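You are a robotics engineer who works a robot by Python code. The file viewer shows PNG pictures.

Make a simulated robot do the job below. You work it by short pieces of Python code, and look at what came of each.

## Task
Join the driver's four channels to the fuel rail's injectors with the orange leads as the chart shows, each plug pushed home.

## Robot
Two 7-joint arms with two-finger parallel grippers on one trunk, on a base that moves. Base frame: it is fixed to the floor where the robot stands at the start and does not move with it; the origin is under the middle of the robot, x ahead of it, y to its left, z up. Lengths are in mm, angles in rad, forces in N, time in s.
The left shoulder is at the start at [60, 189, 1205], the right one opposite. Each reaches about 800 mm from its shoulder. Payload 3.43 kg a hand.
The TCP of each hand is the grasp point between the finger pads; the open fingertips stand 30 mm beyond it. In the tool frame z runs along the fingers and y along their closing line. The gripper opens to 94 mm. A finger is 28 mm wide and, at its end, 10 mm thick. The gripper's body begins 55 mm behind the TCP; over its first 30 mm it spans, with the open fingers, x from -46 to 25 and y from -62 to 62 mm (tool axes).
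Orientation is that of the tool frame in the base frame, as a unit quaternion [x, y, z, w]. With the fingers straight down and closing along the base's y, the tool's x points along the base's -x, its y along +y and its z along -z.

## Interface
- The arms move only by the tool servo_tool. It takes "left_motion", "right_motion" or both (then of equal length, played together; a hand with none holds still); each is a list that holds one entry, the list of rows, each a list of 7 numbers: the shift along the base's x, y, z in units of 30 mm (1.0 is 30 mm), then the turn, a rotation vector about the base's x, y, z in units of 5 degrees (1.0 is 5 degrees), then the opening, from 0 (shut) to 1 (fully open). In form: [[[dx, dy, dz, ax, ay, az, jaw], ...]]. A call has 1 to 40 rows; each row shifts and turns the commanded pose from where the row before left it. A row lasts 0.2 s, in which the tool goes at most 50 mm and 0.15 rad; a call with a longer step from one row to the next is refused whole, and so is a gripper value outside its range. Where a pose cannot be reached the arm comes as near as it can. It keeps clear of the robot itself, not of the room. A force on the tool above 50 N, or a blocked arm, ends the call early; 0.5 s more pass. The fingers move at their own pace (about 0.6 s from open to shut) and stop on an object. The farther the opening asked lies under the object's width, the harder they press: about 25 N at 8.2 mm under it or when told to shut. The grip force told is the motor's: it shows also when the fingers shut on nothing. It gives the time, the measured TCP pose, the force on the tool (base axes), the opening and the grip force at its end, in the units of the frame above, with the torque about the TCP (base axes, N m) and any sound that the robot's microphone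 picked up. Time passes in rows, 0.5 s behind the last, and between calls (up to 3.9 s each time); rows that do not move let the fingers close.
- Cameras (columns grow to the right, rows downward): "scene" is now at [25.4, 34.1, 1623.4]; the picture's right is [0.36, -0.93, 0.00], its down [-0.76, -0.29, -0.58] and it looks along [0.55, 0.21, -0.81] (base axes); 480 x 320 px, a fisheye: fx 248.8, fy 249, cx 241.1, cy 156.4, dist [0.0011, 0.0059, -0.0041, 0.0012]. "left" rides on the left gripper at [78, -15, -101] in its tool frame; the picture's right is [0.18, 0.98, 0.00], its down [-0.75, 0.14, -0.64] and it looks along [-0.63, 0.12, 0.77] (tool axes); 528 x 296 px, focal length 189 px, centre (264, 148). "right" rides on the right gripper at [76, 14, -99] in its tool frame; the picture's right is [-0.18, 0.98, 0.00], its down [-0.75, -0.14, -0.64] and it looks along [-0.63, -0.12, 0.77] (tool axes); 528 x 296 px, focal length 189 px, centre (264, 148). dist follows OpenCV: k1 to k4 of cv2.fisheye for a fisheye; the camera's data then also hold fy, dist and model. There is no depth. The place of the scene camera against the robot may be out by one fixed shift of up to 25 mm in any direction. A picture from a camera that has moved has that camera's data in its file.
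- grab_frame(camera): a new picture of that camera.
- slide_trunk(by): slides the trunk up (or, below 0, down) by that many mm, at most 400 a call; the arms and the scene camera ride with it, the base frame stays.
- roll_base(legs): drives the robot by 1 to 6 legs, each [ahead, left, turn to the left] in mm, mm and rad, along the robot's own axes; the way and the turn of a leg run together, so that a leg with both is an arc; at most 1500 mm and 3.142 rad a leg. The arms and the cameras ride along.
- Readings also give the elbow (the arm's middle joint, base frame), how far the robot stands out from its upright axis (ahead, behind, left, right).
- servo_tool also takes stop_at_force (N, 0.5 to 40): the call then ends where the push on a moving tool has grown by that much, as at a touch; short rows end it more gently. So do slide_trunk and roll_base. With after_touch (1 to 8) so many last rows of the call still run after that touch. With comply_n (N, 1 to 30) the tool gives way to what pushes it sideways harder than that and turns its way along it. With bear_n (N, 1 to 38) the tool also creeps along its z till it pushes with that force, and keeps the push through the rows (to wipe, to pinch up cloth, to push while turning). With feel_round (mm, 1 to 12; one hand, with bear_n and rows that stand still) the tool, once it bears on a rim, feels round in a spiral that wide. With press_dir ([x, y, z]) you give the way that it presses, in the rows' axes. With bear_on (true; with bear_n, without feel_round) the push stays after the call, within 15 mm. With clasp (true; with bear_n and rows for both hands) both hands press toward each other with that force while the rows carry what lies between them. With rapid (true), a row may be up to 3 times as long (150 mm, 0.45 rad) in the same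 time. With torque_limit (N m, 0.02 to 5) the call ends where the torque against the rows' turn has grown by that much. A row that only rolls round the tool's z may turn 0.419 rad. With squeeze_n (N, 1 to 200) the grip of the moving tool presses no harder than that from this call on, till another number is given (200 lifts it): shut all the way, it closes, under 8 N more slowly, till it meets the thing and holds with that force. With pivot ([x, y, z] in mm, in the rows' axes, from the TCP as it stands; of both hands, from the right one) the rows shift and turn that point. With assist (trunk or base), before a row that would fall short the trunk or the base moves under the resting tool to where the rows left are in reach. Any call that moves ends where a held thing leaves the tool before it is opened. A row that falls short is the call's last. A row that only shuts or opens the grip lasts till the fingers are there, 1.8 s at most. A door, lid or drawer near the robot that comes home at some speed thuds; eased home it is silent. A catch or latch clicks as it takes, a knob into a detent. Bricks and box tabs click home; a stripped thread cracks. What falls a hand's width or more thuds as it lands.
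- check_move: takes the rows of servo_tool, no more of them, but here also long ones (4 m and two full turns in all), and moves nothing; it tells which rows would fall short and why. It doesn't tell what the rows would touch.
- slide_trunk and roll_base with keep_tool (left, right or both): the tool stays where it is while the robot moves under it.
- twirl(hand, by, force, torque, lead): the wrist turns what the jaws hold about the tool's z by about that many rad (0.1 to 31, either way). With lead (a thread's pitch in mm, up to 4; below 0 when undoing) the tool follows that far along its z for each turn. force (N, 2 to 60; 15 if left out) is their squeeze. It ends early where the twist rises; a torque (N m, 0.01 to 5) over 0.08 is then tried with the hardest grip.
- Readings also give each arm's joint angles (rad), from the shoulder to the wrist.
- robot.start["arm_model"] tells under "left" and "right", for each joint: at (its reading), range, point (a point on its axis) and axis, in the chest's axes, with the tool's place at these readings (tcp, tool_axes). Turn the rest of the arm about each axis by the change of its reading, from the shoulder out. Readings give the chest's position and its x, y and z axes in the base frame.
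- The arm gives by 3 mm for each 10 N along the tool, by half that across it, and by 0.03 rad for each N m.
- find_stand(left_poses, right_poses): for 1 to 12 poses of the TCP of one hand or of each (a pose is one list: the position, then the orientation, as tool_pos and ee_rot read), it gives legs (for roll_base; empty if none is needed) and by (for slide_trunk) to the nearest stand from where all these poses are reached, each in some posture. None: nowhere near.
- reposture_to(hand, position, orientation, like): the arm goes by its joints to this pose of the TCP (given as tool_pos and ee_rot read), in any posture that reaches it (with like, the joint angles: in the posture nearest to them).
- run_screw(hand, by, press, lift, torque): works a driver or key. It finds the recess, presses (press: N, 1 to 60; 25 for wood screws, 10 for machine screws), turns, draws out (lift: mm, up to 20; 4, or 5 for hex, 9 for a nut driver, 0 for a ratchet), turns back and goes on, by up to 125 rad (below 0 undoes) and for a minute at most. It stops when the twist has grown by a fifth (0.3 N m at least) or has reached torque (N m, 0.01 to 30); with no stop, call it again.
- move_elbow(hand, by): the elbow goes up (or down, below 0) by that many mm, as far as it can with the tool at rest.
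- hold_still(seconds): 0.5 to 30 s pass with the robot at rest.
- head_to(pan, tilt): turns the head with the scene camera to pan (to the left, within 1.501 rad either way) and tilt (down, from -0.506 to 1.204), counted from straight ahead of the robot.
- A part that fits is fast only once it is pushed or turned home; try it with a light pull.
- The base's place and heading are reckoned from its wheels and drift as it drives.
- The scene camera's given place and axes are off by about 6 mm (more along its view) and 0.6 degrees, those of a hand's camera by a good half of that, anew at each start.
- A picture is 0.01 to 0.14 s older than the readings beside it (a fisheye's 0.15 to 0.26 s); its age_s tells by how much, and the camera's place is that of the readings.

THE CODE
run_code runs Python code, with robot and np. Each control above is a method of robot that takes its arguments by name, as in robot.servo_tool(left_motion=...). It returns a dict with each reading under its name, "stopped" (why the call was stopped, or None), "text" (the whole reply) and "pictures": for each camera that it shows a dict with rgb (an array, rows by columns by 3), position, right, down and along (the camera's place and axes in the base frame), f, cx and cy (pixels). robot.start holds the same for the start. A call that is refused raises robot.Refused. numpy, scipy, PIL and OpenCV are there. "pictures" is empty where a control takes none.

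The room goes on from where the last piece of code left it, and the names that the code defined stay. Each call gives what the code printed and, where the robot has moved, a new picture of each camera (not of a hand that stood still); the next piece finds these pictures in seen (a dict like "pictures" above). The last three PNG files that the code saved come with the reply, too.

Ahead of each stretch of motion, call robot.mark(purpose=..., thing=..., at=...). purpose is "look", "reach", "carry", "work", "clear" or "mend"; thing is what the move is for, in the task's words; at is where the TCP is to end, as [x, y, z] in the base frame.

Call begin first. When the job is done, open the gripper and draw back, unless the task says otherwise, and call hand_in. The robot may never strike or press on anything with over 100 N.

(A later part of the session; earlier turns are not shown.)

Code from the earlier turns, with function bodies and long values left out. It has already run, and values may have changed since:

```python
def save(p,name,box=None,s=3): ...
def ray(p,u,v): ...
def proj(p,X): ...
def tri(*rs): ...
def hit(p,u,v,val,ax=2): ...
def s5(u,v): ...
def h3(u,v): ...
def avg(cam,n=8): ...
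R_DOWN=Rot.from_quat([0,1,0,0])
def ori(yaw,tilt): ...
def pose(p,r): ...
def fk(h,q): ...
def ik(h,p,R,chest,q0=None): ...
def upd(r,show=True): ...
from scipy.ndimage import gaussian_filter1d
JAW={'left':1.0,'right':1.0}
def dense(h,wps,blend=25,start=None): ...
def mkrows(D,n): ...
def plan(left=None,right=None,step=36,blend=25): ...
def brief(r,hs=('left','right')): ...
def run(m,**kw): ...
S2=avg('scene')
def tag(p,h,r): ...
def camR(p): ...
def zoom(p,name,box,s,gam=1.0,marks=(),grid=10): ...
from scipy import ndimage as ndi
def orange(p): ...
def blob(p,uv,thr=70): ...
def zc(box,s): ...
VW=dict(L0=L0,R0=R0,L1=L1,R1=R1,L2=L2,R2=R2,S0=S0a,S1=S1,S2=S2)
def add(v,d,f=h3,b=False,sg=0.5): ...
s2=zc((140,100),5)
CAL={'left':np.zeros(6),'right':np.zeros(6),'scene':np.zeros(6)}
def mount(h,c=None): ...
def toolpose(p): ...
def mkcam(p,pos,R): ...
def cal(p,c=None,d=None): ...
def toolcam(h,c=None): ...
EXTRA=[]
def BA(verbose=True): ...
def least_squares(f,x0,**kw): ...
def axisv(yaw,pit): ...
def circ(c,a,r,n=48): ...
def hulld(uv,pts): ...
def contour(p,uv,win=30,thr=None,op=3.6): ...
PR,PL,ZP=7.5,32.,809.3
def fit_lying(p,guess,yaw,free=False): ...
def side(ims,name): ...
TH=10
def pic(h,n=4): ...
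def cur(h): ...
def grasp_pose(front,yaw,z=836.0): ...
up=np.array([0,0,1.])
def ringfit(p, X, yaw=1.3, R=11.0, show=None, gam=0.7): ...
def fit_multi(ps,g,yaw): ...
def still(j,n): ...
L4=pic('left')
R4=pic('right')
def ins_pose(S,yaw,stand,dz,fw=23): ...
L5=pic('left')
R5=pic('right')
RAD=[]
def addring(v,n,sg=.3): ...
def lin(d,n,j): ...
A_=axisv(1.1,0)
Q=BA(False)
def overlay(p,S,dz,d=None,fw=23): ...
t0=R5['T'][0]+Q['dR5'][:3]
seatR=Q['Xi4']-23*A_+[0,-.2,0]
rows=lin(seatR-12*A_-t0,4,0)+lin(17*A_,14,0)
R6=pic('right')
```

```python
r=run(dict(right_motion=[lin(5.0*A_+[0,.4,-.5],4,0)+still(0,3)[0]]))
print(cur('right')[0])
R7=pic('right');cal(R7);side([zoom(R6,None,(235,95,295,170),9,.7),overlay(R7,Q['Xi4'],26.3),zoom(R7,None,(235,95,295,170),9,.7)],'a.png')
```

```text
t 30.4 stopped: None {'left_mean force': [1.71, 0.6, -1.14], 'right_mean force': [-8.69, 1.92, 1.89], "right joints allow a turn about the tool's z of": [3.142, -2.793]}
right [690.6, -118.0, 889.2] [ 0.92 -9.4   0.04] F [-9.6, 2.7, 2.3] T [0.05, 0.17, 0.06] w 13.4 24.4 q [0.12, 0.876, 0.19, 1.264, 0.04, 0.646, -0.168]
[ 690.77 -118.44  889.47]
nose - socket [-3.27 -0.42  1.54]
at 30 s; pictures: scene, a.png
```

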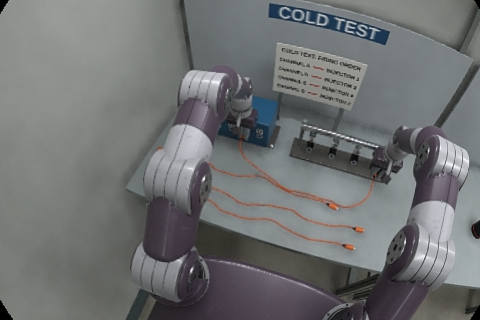

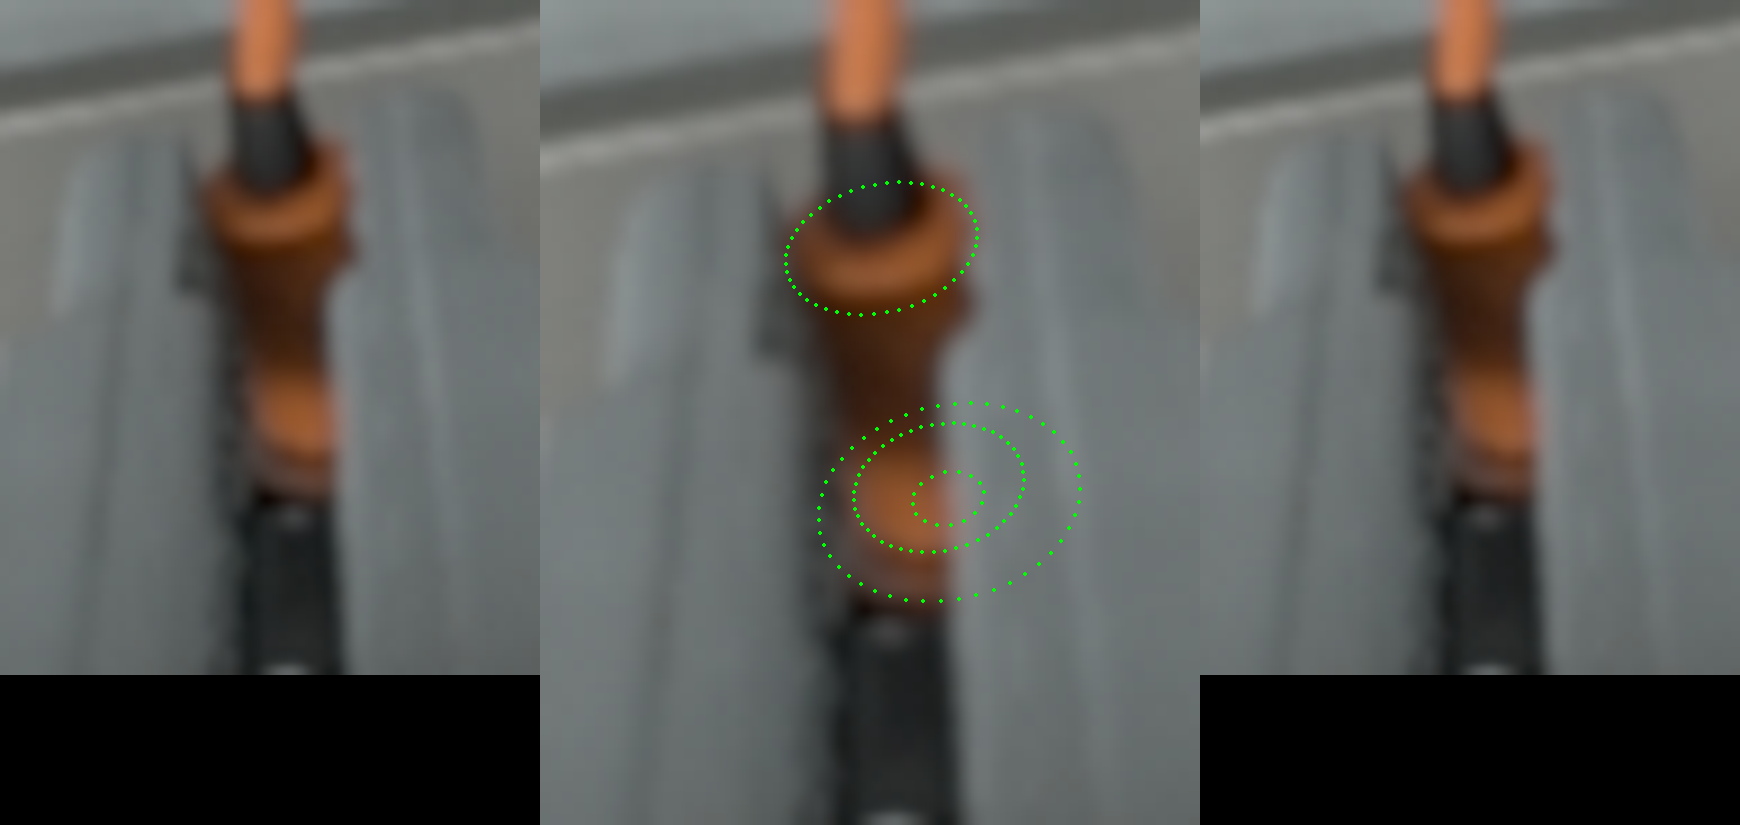

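```python
S3=pic('scene',10);zoom(S3,'a.png',(290,170,390,240),14);zoom(S3,'b.png',(140,100,440,270),5)
c=cal(S3)
print(hit(c,*blob(S3,(333,205)),ZP),hit(cal(S2),*blob(S2,s2(974,506)),ZP))
```

```text
[553.52   2.41 809.3 ] [573.59  -0.4  809.3 ]
at 30 s; pictures: a.png, b.png
```

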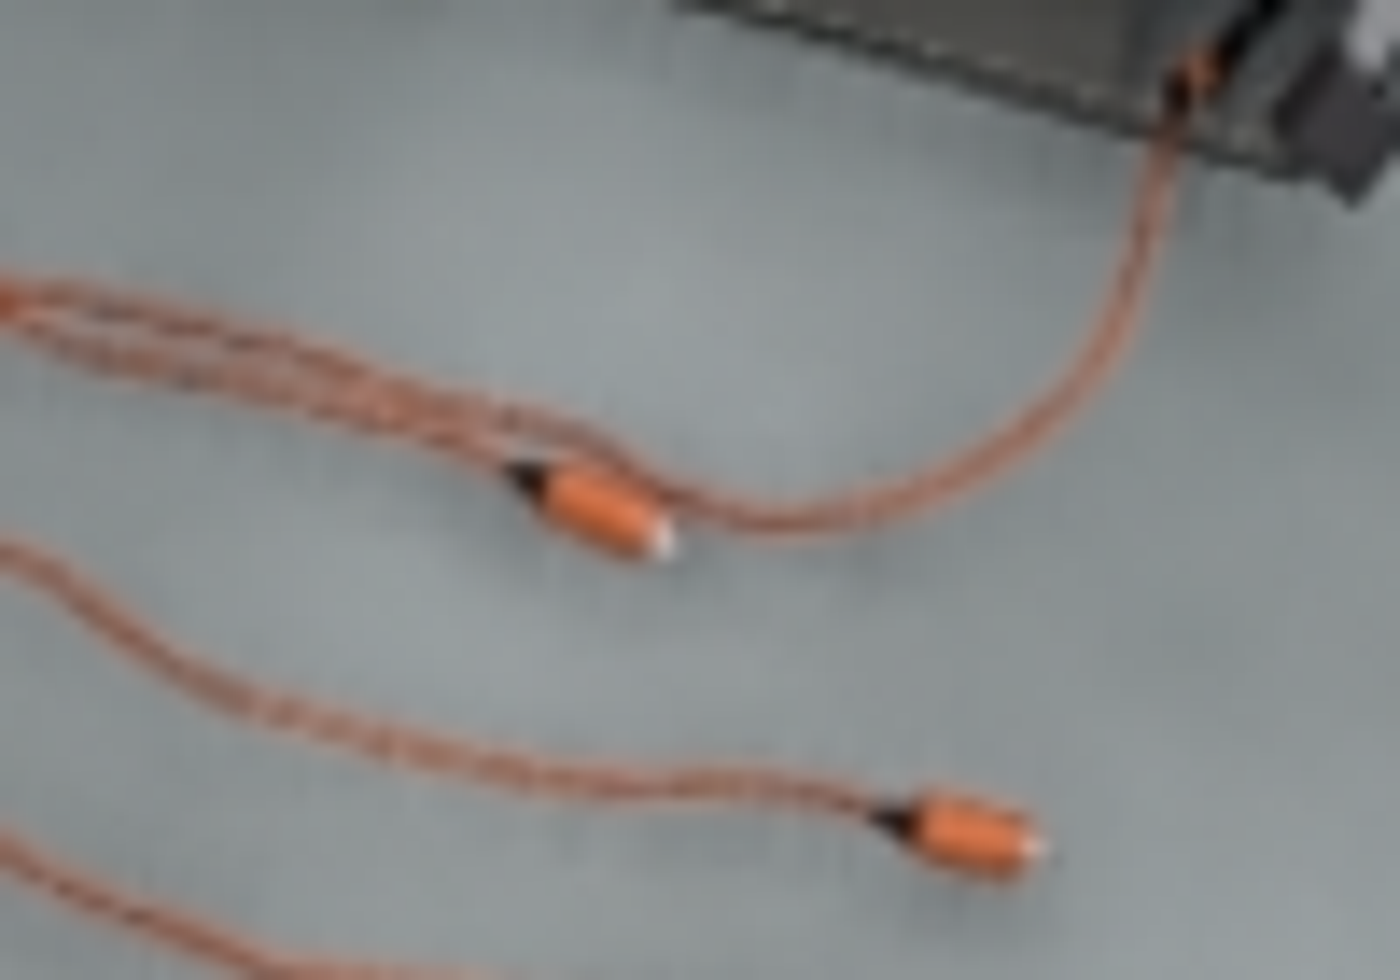

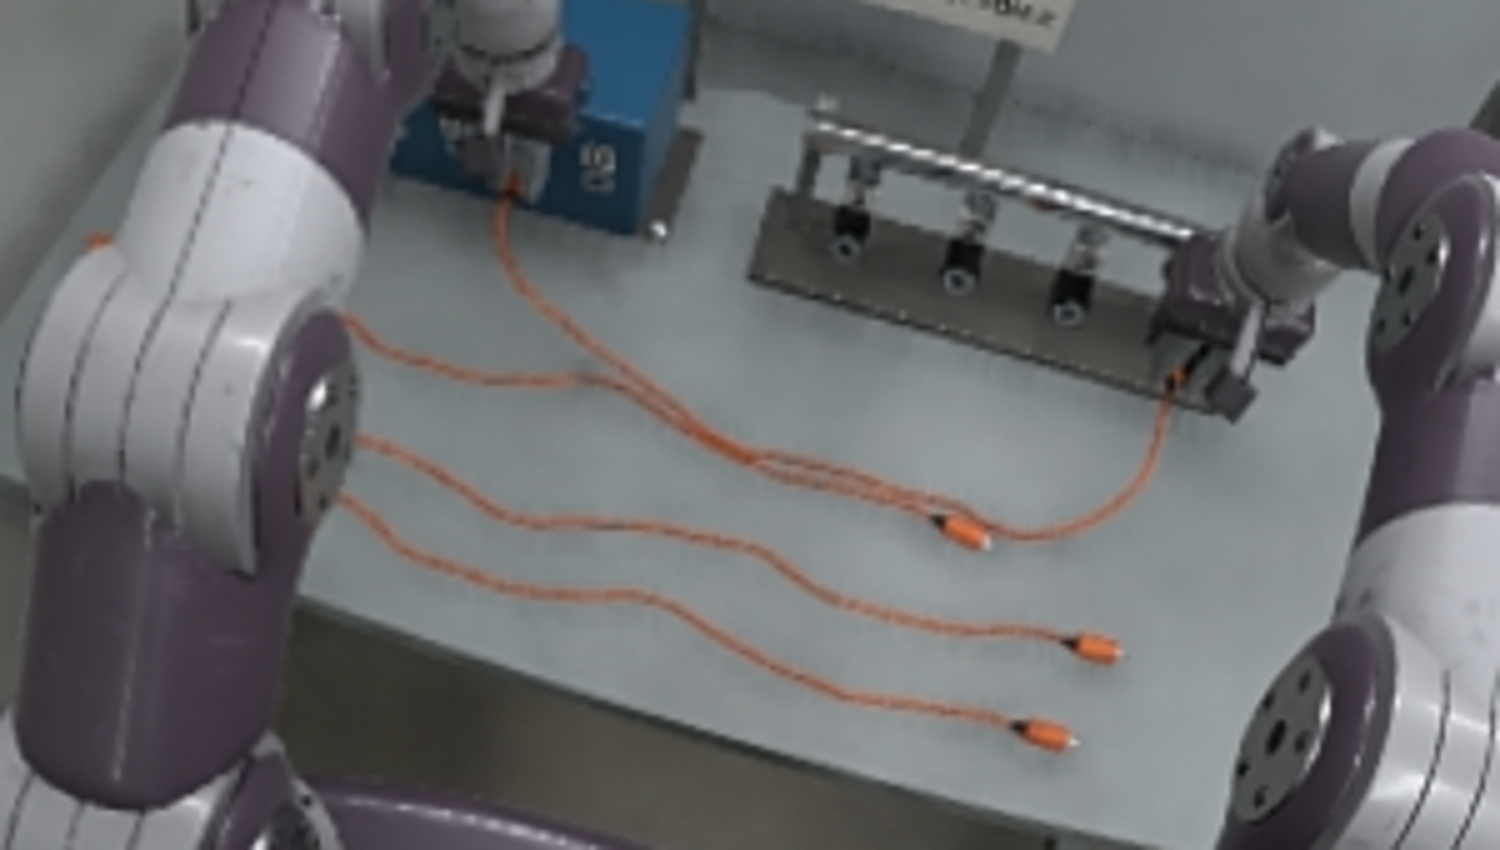

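```python
z14=zc((290,170),14)
a1,a2=hit(c,*z14(515,475),ZP),hit(c,*z14(665,540),ZP);print(np.degrees(np.arctan2(*(a2-a1)[1::-1])))
def release_and_go(lw,rw,relax=(0,0),step=36):
    M={}
    for h,w in(('left',lw),('right',rw)):
        p,R=cur(h);JAW[h]=27/94
        M[h]=[(p+[-10,0,32],R,27),(p+[-40,0,45],R,30)]+w
    m=plan(step=step,blend=20,**M)
    for h,rx in zip(('left','right'),relax):
        rows=m[h+'_motion'][0];n=len(rows)
        for row in rows: row[0]-=rx/30/n
        m[h+'_motion']=[lin([rx,0,0],1,27/94)+still(27/94,1)[0]+rows]
    return m
m=release_and_go([([561,636,880],ori(90,TH),32)],[([545,-10,885],ori(-100,TH),30)],relax=(0,-3))
print(robot.check_move(**m)['text'])
robot.mark(purpose='reach',thing='both plugs of the second orange lead',at=[561,636,880])
r=run(m)
L8=pic('left');R8=pic('right');S4=pic('scene',8)
save(L8,'b.png');save(R8,'c.png');zoom(S4,'a.png',(140,100,440,270),5)
```

```text
-97.62465035404952
every row is in reach
t 36.1 stopped: None {"left joints allow a turn about the tool's z of": [4.014, -1.745], "right joints allow a turn about the tool's z of": [0.698, -5.236]}
left [560.7, 634.0, 879.5] [89.92 -9.74  0.01] F [-0.1, -0.7, -0.2] T [-0.02, 0.03, 0.02] w 30.8 0.1 q [0.616, 0.845, 0.223, 1.321, -0.227, 0.663, 1.127]
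right [546.8, -10.4, 883.5] [-100.1   -10.69   -0.12] F [0.2, -1.3, 0.0] T [-0.03, 0.01, 0.04] w 30.3 0.0 q [-0.215, 0.527, 0.463, 1.614, -0.291, 0.63, 2.206]
at 36 s; pictures: scene, right, left, b.png, c.png, a.png
```

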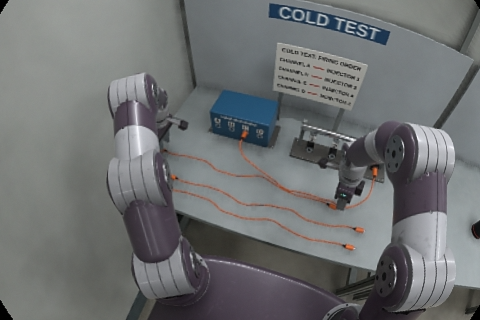

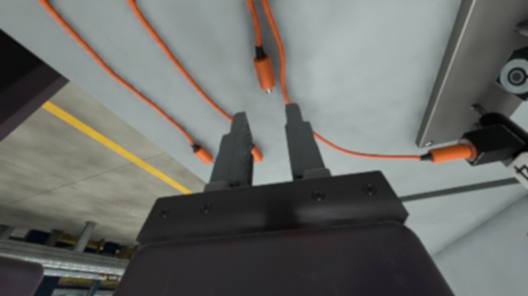

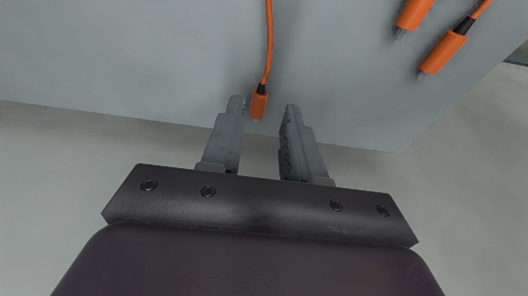

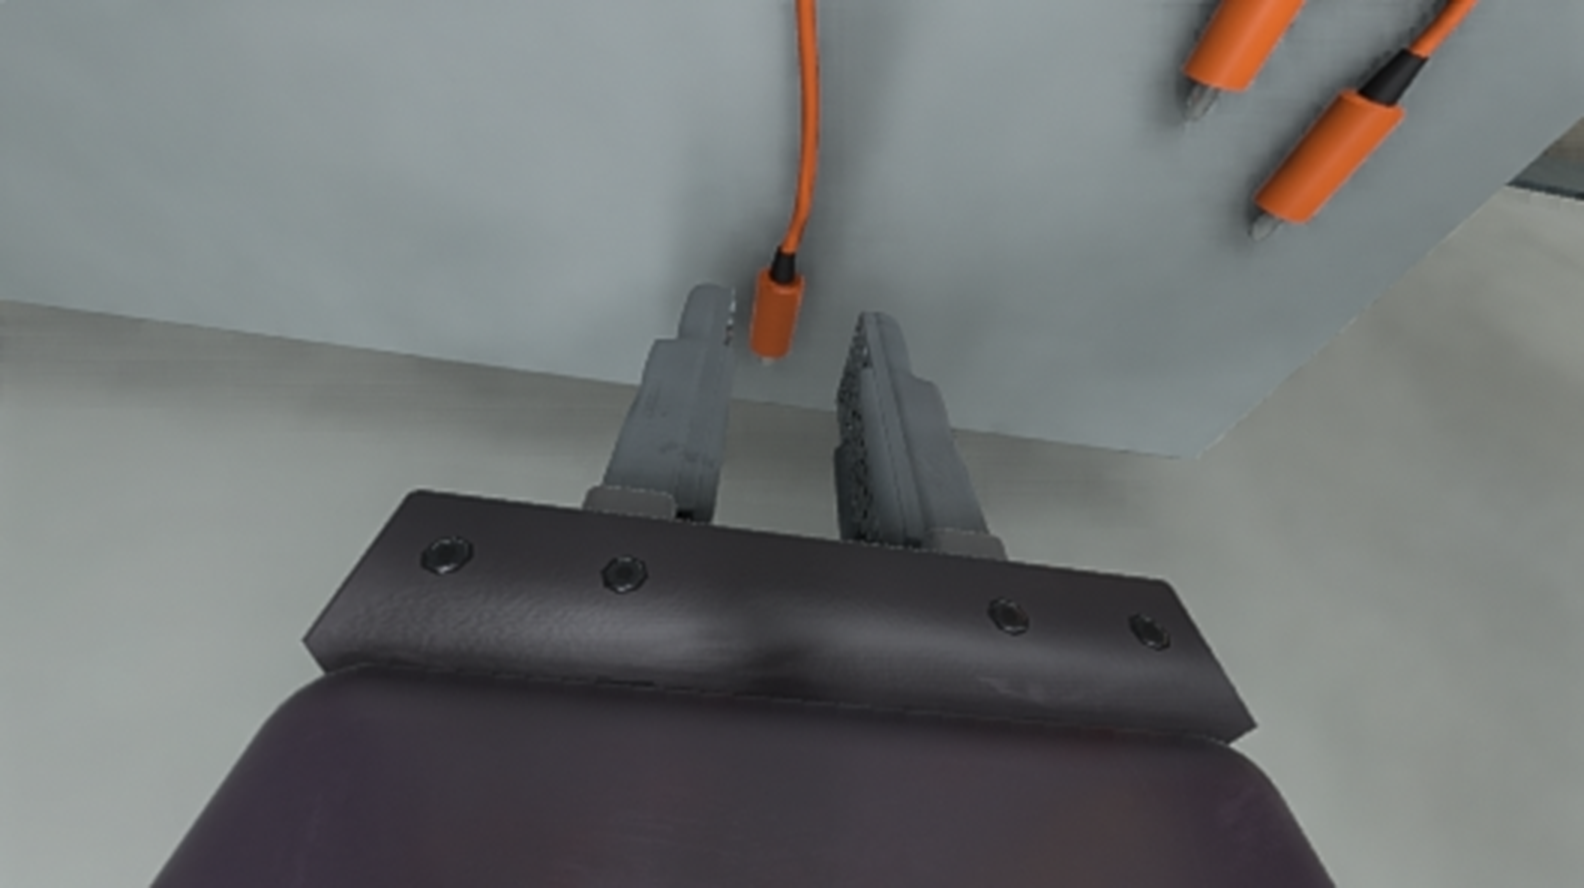

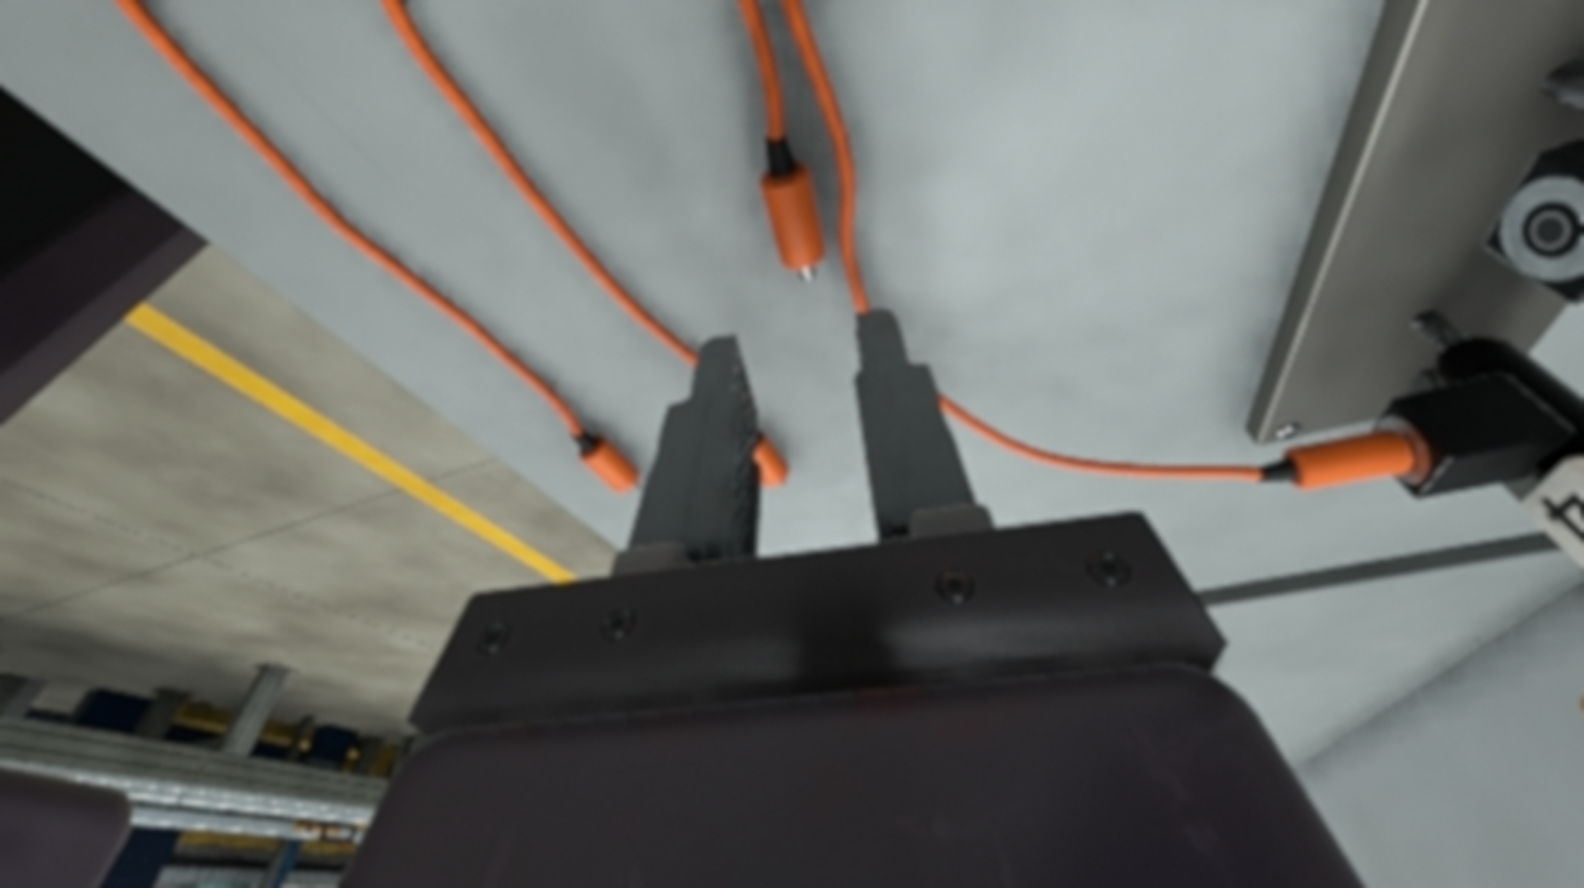

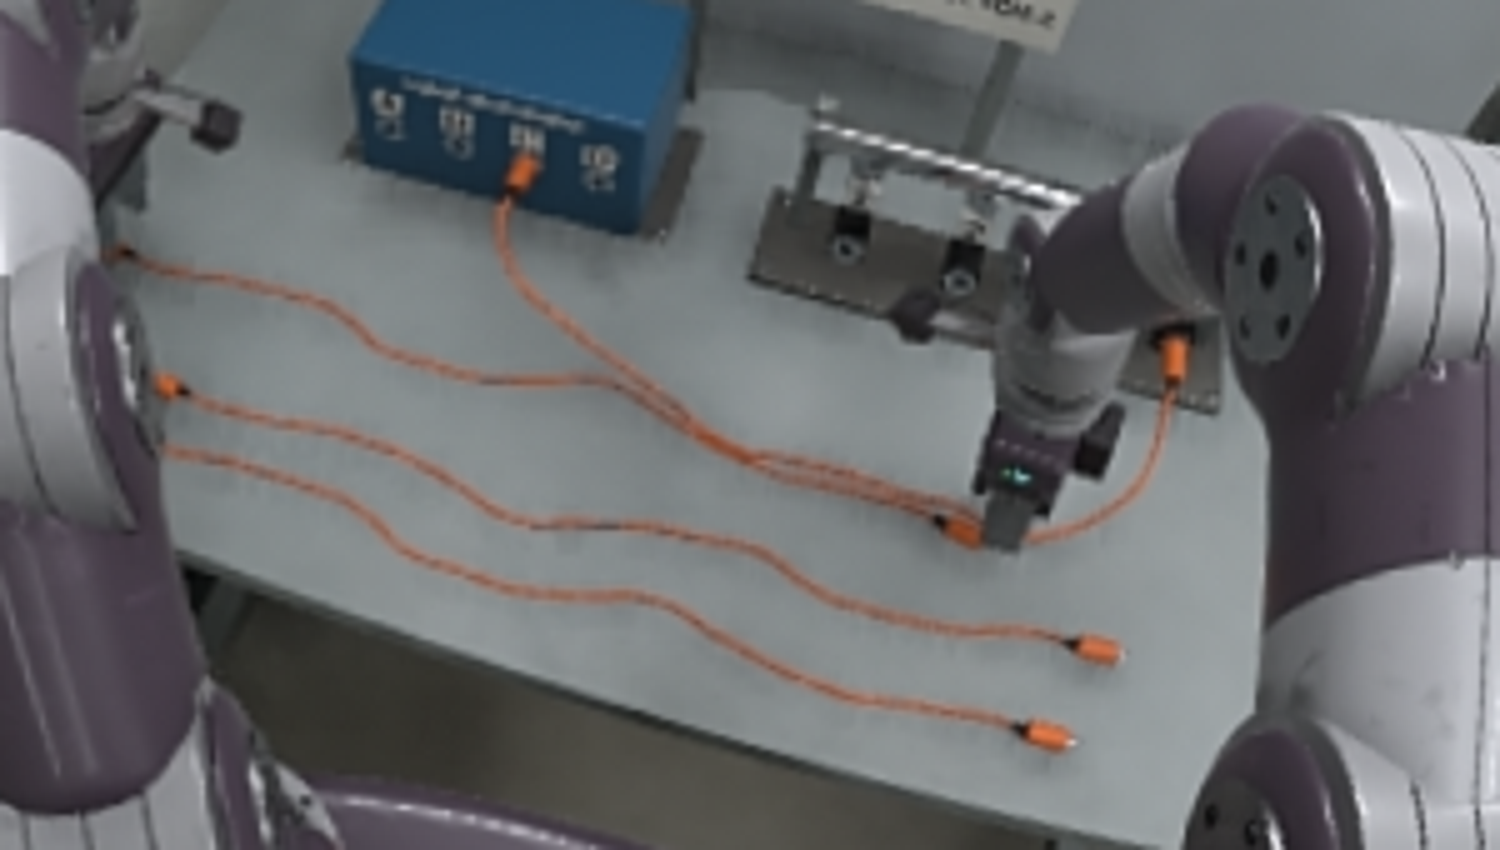

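```python
PL=33.
def nose(p,gs,yw,ims):
    x,mm,pts=fit_lying(p,np.array(gs,float),yw);u,v=pts.mean(0).astype(int)
    ims.append(zoom(p,None,(u-30,v-30,u+30,v+30),10,1,mm))
    F=np.r_[x[:2],ZP]+axisv(x[2],0)*x[4]/2;print('nose',F,'yaw',round(x[2],1),'r',round(x[3],2));return F,x[2]
ims=[]
Fl,yl=nose(L8,[561,661,ZP],90,ims);Fr,yr=nose(R8,[553,2,ZP],-98,ims);side(ims,'a.png')
c=cal(R8);a=axisv(yr,0);s_=np.cross(up,a)
for uv in((810,50),(836,125),(848,180),(846,240),(853,275),(861,305),(945,403)):
    X=hit(c,*h3(*uv),804.5);print(X,(X-Fr)@a,(X-Fr)@s_)
print('pin',(hit(c,*h3(810,282),ZP)-Fr)@a)
c=cal(S3)
for uv in((700,503),(780,524),(860,515),(950,482)):
    X=hit(c,*z14(*uv),804.5);print(X,(X-Fr)@a,(X-Fr)@s_)
zoom(R8,'b.png',(400,40,528,200),7,.7,proj(cal(R8),np.vstack([circ(Q['Xi4'],A_,11),circ(Q['Xi3'],A_,11),circ(Q['Xi4'],A_,7),circ(Q['Xi4']-28*A_,A_,7)])))
```

```text
nose [563.02 672.77 809.3 ] yaw 90.1 r 7.16
nose [550.47 -11.19 809.3 ] yaw -98.1 r 7.1
[571.15  39.88 804.5 ] -53.48524494532966 13.256894067129315
[571.9   20.66 804.5 ] -34.560939297526936 16.712505989956117
[570.6   4.8 804.5] -18.674491781327998 17.665541384394526
[564.4  -13.66 804.5 ] 0.47883829825322377 14.142205842289366
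[562.83 -27.1  804.5 ] 14.002113007562208 14.485686255367586
[562.   -40.14 804.5 ] 27.027554980132468 15.508341790622596
[ 581.69 -103.43  804.5 ] 86.89701223319825 43.94299918919241
pin 9.83589707087022
[564.06 -22.81 804.5 ] 9.583354984006357 15.098993660144597
[564.78 -44.02 804.5 ] 30.476981133936647 18.81119278611633
[573.6  -64.32 804.5 ] 49.32135456191031 30.407567071471032
[589.99 -86.9  804.5 ] 69.36552871092206 49.825831821138635
at 36 s; pictures: a.png, b.png
```

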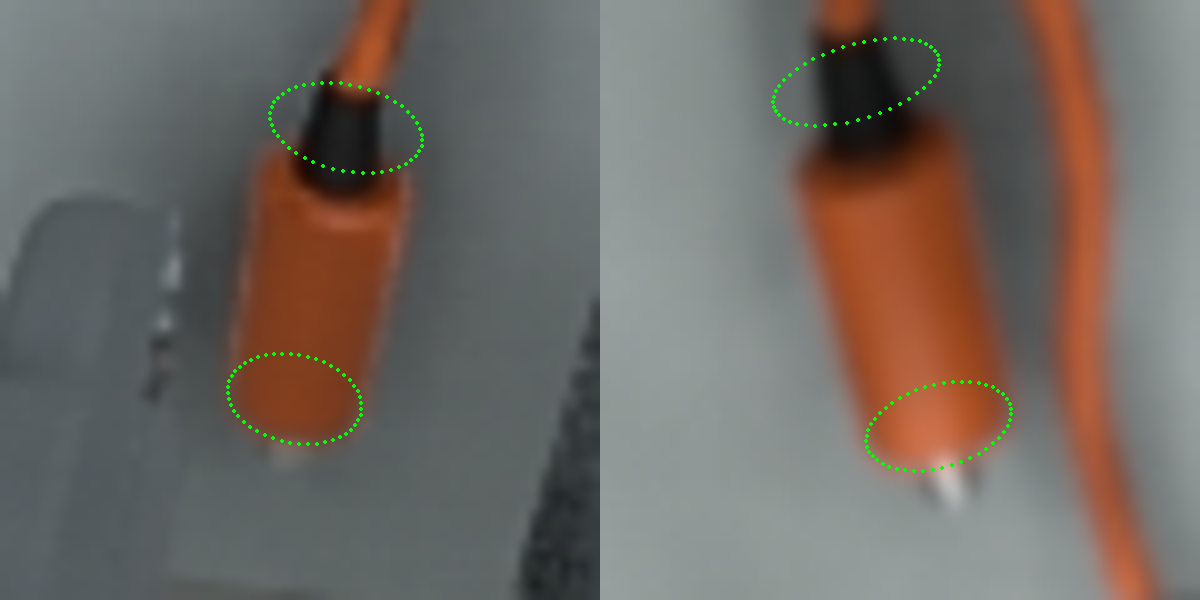

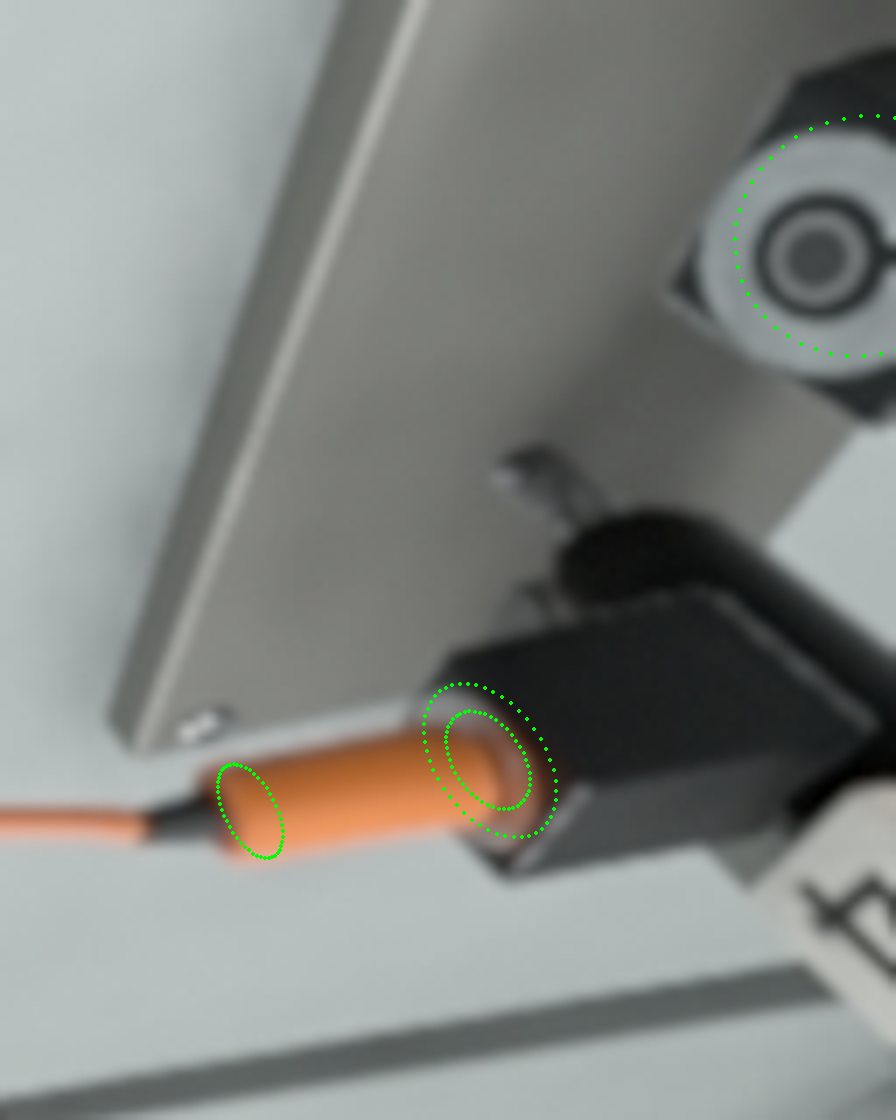

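```python
VW.update(R8=R8,L8=L8);add('R8',dict(i3=(817,256)),zc((400,40),7),sg=.3);add('R8',dict(i4=(473,768)),zc((400,40),7),sg=.7)
EXTRA[:]=[lambda q:[(k*np.linalg.norm(q['X'+n]-cal(VW[v],q[VW[v]['h']],q['d'+v])['position'])-11.05)/.12 for v,n,k in RAD]]
Q=BA(False);print([(n,Q['X'+n]) for n in['A','B','C','D','i1','i2','i3','i4']],Q['zp'],CAL)
ims=[];Fl,yl=nose(L8,[561,661,ZP],90,ims);Fr,yr=nose(R8,[553,2,ZP],-98,ims)
gl=grasp_pose(Fl,yl,835.2);gr=grasp_pose(Fr,yr,835.5)
m=plan(left=[(gl[0]+18*up,gl[1],30),(gl[0],None,26)],right=[(gr[0]-4*s_+22*up,gr[1],30),(gr[0]-4*s_+5.5*up,None,30),(gr[0]-12*s_+4.5*up,None,25),(gr[0]-12*s_,None,24)],step=7,blend=4)
print(robot.check_move(**m)['text'])
robot.mark(purpose='reach',thing='both plugs of the second orange lead',at=gl[0].tolist())
r=run(m)
L9=pic('left');R9=pic('right')
side([zoom(L9,None,(220,60,320,170),8,.7),zoom(R9,None,(215,60,315,170),8,.7)],'a.png')
print(gl[0],toolpose(L9)[0],gr[0]-12*s_,toolpose(R9)[0])
```

```text
[('A', array([705.31, 479.47, 861.44])), ('B', array([706.24, 425.56, 861.43])), ('C', array([707.17, 371.62, 861.42])), ('D', array([708.1 , 317.68, 861.41])), ('i1', array([710.48, 132.49, 861.68])), ('i2', array([712.24,  49.07, 861.68])), ('i3', array([714.01, -34.34, 861.68])), ('i4', array([ 715.79, -117.74,  861.68]))] [810.21] {'left': array([-0.94,  1.56,  0.57, -0.19, -0.25,  0.21]), 'right': array([ 8.35, -0.85, -6.34,  0.03, -0.02,  0.4 ]), 'scene': array([ 6.74, -0.51, 11.49,  0.8 , -0.39,  0.22])}
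nose [563.07 672.41 809.3 ] yaw 90.1 r 7.17
nose [550.59 -10.7  809.3 ] yaw -98.1 r 7.11
every row is in reach
t 39.0 stopped: None {"left joints allow a turn about the tool's z of": [4.014, -1.745], "right joints allow a turn about the tool's z of": [0.698, -5.236]}
left [562.5, 653.6, 835.6] [ 90.42 -10.3   -0.12] F [-0.2, 0.4, 0.3] T [0.03, 0.01, 0.02] w 27.7 0.2 q [0.639, 0.972, 0.229, 1.223, -0.248, 0.623, 1.134]
right [543.1, 12.7, 835.8] [-98.03 -10.03  -0.35] F [0.3, -1.1, -0.3] T [-0.03, 0.01, -0.01] w 24.7 0.1 q [-0.271, 0.63, 0.508, 1.559, -0.311, 0.539, 2.257]
[563.1  649.41 835.2 ] [562.75 652.08 835.59] [541.96  13.77 835.5 ] [542.74  12.64 835.89]
at 39 s; pictures: scene, right, left, a.png
```

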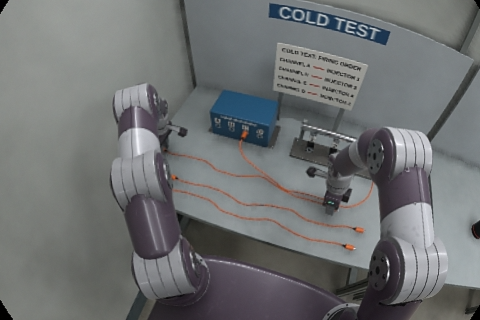

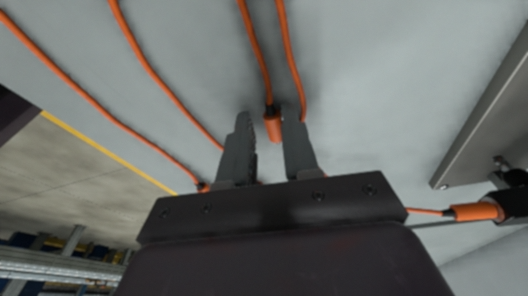

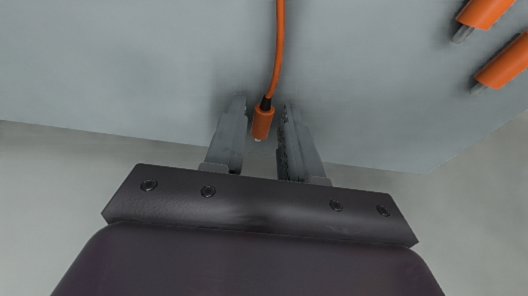

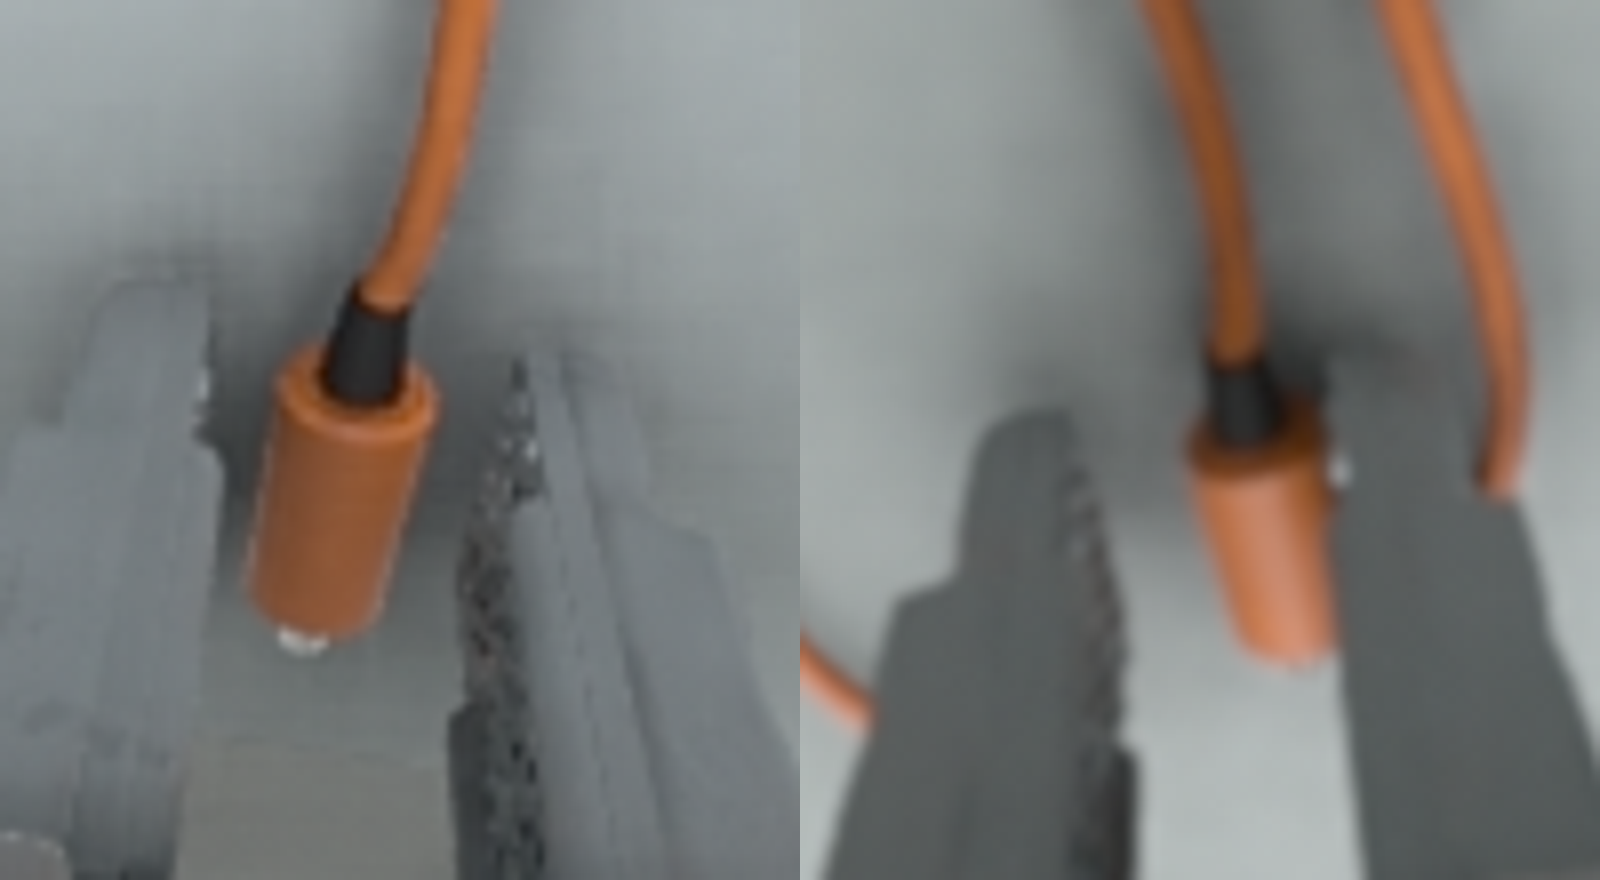

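```python
r=run(dict(left_motion=[lin([0,0,-.3],1,22/94)+still(0,2)[0]],right_motion=[lin(-1.5*a+1.5*s_-.3*up,1,24/94)+still(0,2)[0]]))
L10=pic('left');R10=pic('right')
def held_fw(p,dz):
    # nose distance ahead of the TCP, from the top edge of the orange body
    h=p['h'];tc=toolcam(h);Ri=ori(0,TH).inv();fs=np.arange(10,36,.1);sy=1.5 if h=='left' else -1.5
    uv=proj(tc,Ri.apply(np.stack([fs,0*fs+sy,0*fs-dz+6.85],1)))
    a_=np.asarray(p['rgb'],float);o=ndi.map_coordinates(a_[...,0]-a_[...,2],[uv[:,1],uv[:,0]],order=1)
    gq=gaussian_filter1d(o,8,order=1);return round(fs[np.argmin(gq)],1)
print('first lead',held_fw(L4,25.5),held_fw(L5,25.5),held_fw(R4,26.3),held_fw(R5,26.3))
print('now',held_fw(L10,26),held_fw(R10,26.2),toolpose(L10)[0],toolpose(R10)[0])
side([zoom(L10,None,(220,60,320,170),8,.7),zoom(R10,None,(215,60,315,170),8,.7)],'a.png')
```

```text
t 39.9 stopped: None {'left_mean force': [0.29, 0.04, 0.22], 'right_mean force': [-0.07, -0.06, 0.17], "left joints allow a turn about the tool's z of": [4.014, -1.745], "right joints allow a turn about the tool's z of": [0.698, -5.236]}
left [562.7, 653.1, 835.3] [ 90.41 -10.22  -0.04] F [0.3, -1.2, -0.2] T [-0.02, 0.01, 0.01] w 13.7 24.7 q [0.639, 0.972, 0.227, 1.222, -0.246, 0.625, 1.134]
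right [543.3, 14.4, 835.2] [-98.02 -10.12  -0.43] F [0.5, 0.4, -0.5] T [0.01, 0.0, 0.0] w 13.7 24.8 q [-0.272, 0.637, 0.504, 1.552, -0.309, 0.545, 2.257]
first lead 21.6 22.4 21.2 21.3
now 22.0 22.4 [562.95 651.58 835.3 ] [544.58  14.21 835.87]
at 40 s; pictures: scene, right, left, a.png
```

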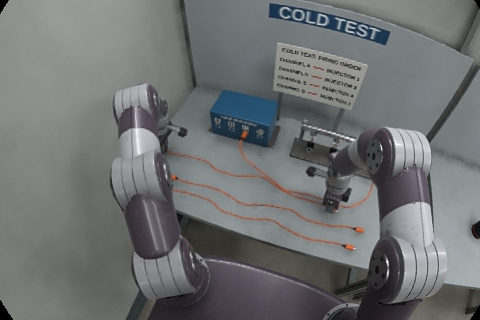

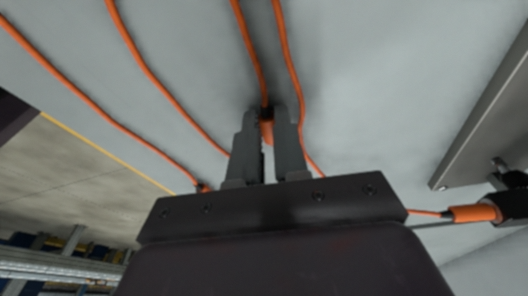

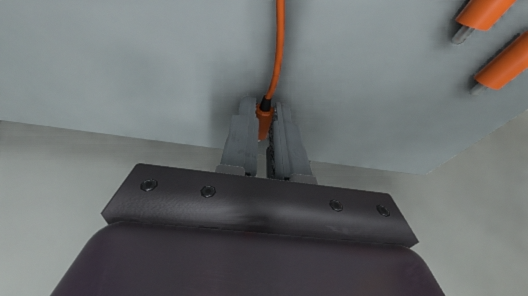

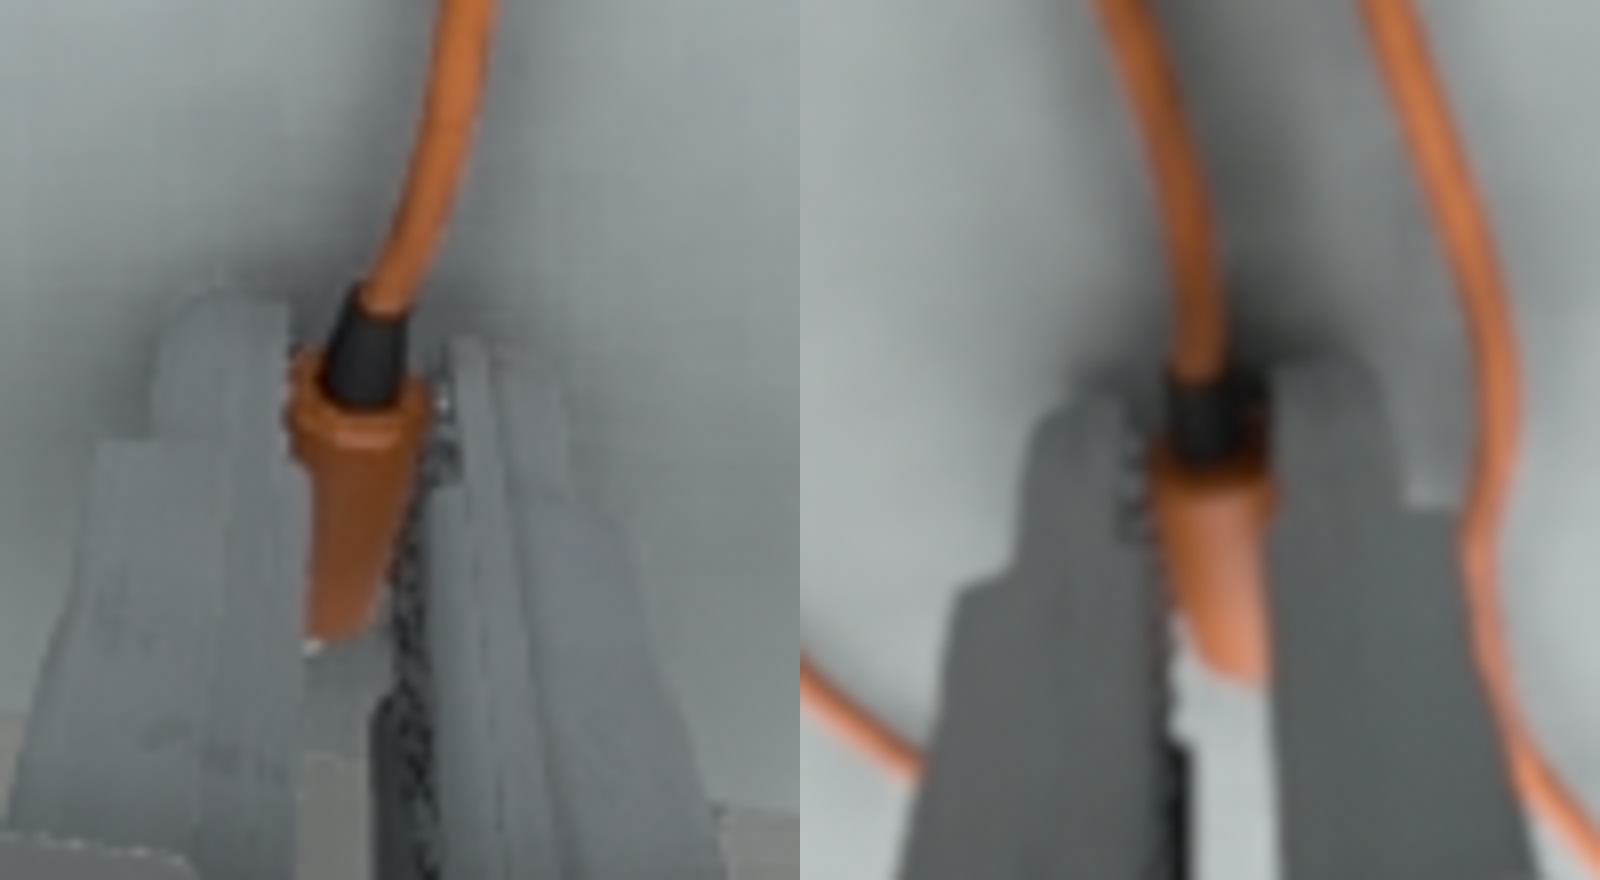

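```python
def carry(nl,nr,dzl,dzr,thing,hi=0,dry=False):
    pl,rl=cur('left');pr,rr=cur('right')
    tl=ins_pose(Q['X'+nl],1.1,22,dzl);tr_=ins_pose(Q['X'+nr],1.1,24,dzr)
    yl_=(rl*R_DOWN.inv()).as_euler('ZYX',degrees=True)[0];yr_=(rr*R_DOWN.inv()).as_euler('ZYX',degrees=True)[0]
    m=plan(left=[(pl+[2,-10,35],ori(yl_-4,TH),0),(tl[0]+[-26,10,3+hi],ori(8,TH),0),(tl[0],tl[1],0)],
           right=[(pr+[2,8,35],ori(yr_+4,TH),0),(tr_[0]+[-26,0,3+hi],ori(-6,TH),0),(tr_[0],tr_[1],0)],step=32)
    print(robot.check_move(**m)['text'])
    if dry: return
    robot.mark(purpose='carry',thing=thing,at=tl[0].tolist())
    return run(m)
dzl,dzr=835.3-808.5,835.7-808.8
r=carry('B','i3',dzl,dzr,'orange lead to channel B and injector 3')
L11=pic('left');R11=pic('right');cal(L11);cal(R11)
side([overlay(L11,Q['XB'],dzl),overlay(R11,Q['Xi3'],dzr)],'a.png')
print(held_fw(L11,26),held_fw(R11,26.2))
ims=[]
for p,ns in((L11,['A','D']),(R11,['i2','i1'])):
    for n in ns: o=ringfit(p,Q['X'+n],show=ims);print(n,o[1]-Q['X'+n],o[2:])
side(ims,'b.png')
```

```text
every row is in reach
t 44.9 stopped: None {"left joints allow a turn about the tool's z of": [2.618, -3.142], "right joints allow a turn about the tool's z of": [2.967, -2.967]}
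left [660.1, 424.0, 889.5] [ 1.04 -9.98 -0.09] F [-0.6, -0.3, -0.6] T [0.01, 0.0, 0.04] w 13.8 25.0 q [0.225, 0.778, 0.246, 1.384, 0.068, 0.56, -0.258]
right [666.9, -35.3, 889.7] [ 1.01 -9.87  0.26] F [0.2, -0.5, 0.1] T [0.0, -0.03, 0.02] w 13.7 25.1 q [-0.047, 0.756, 0.278, 1.388, 0.0, 0.545, 0.028]
nose - socket [-22.73  -1.3    1.22]
nose - socket [-23.69  -0.67   0.44]
24.9 23.7
A [ 0.   -0.11  0.3 ] (np.float64(10.843966294400431), np.float64(0.36374982856524585))
D [ 0.01 -0.3   0.3 ] (np.float64(11.176362525046745), np.float64(0.7651219359561359))
i2 [-0.01  0.25  0.76] (np.float64(11.263255361522441), np.float64(0.6619339064088118))
i1 [ 0.02 -1.07  1.36] (np.float64(10.944886005306554), np.float64(0.5804243148534172))
at 45 s; pictures: scene, right, left, a.png, b.png
```

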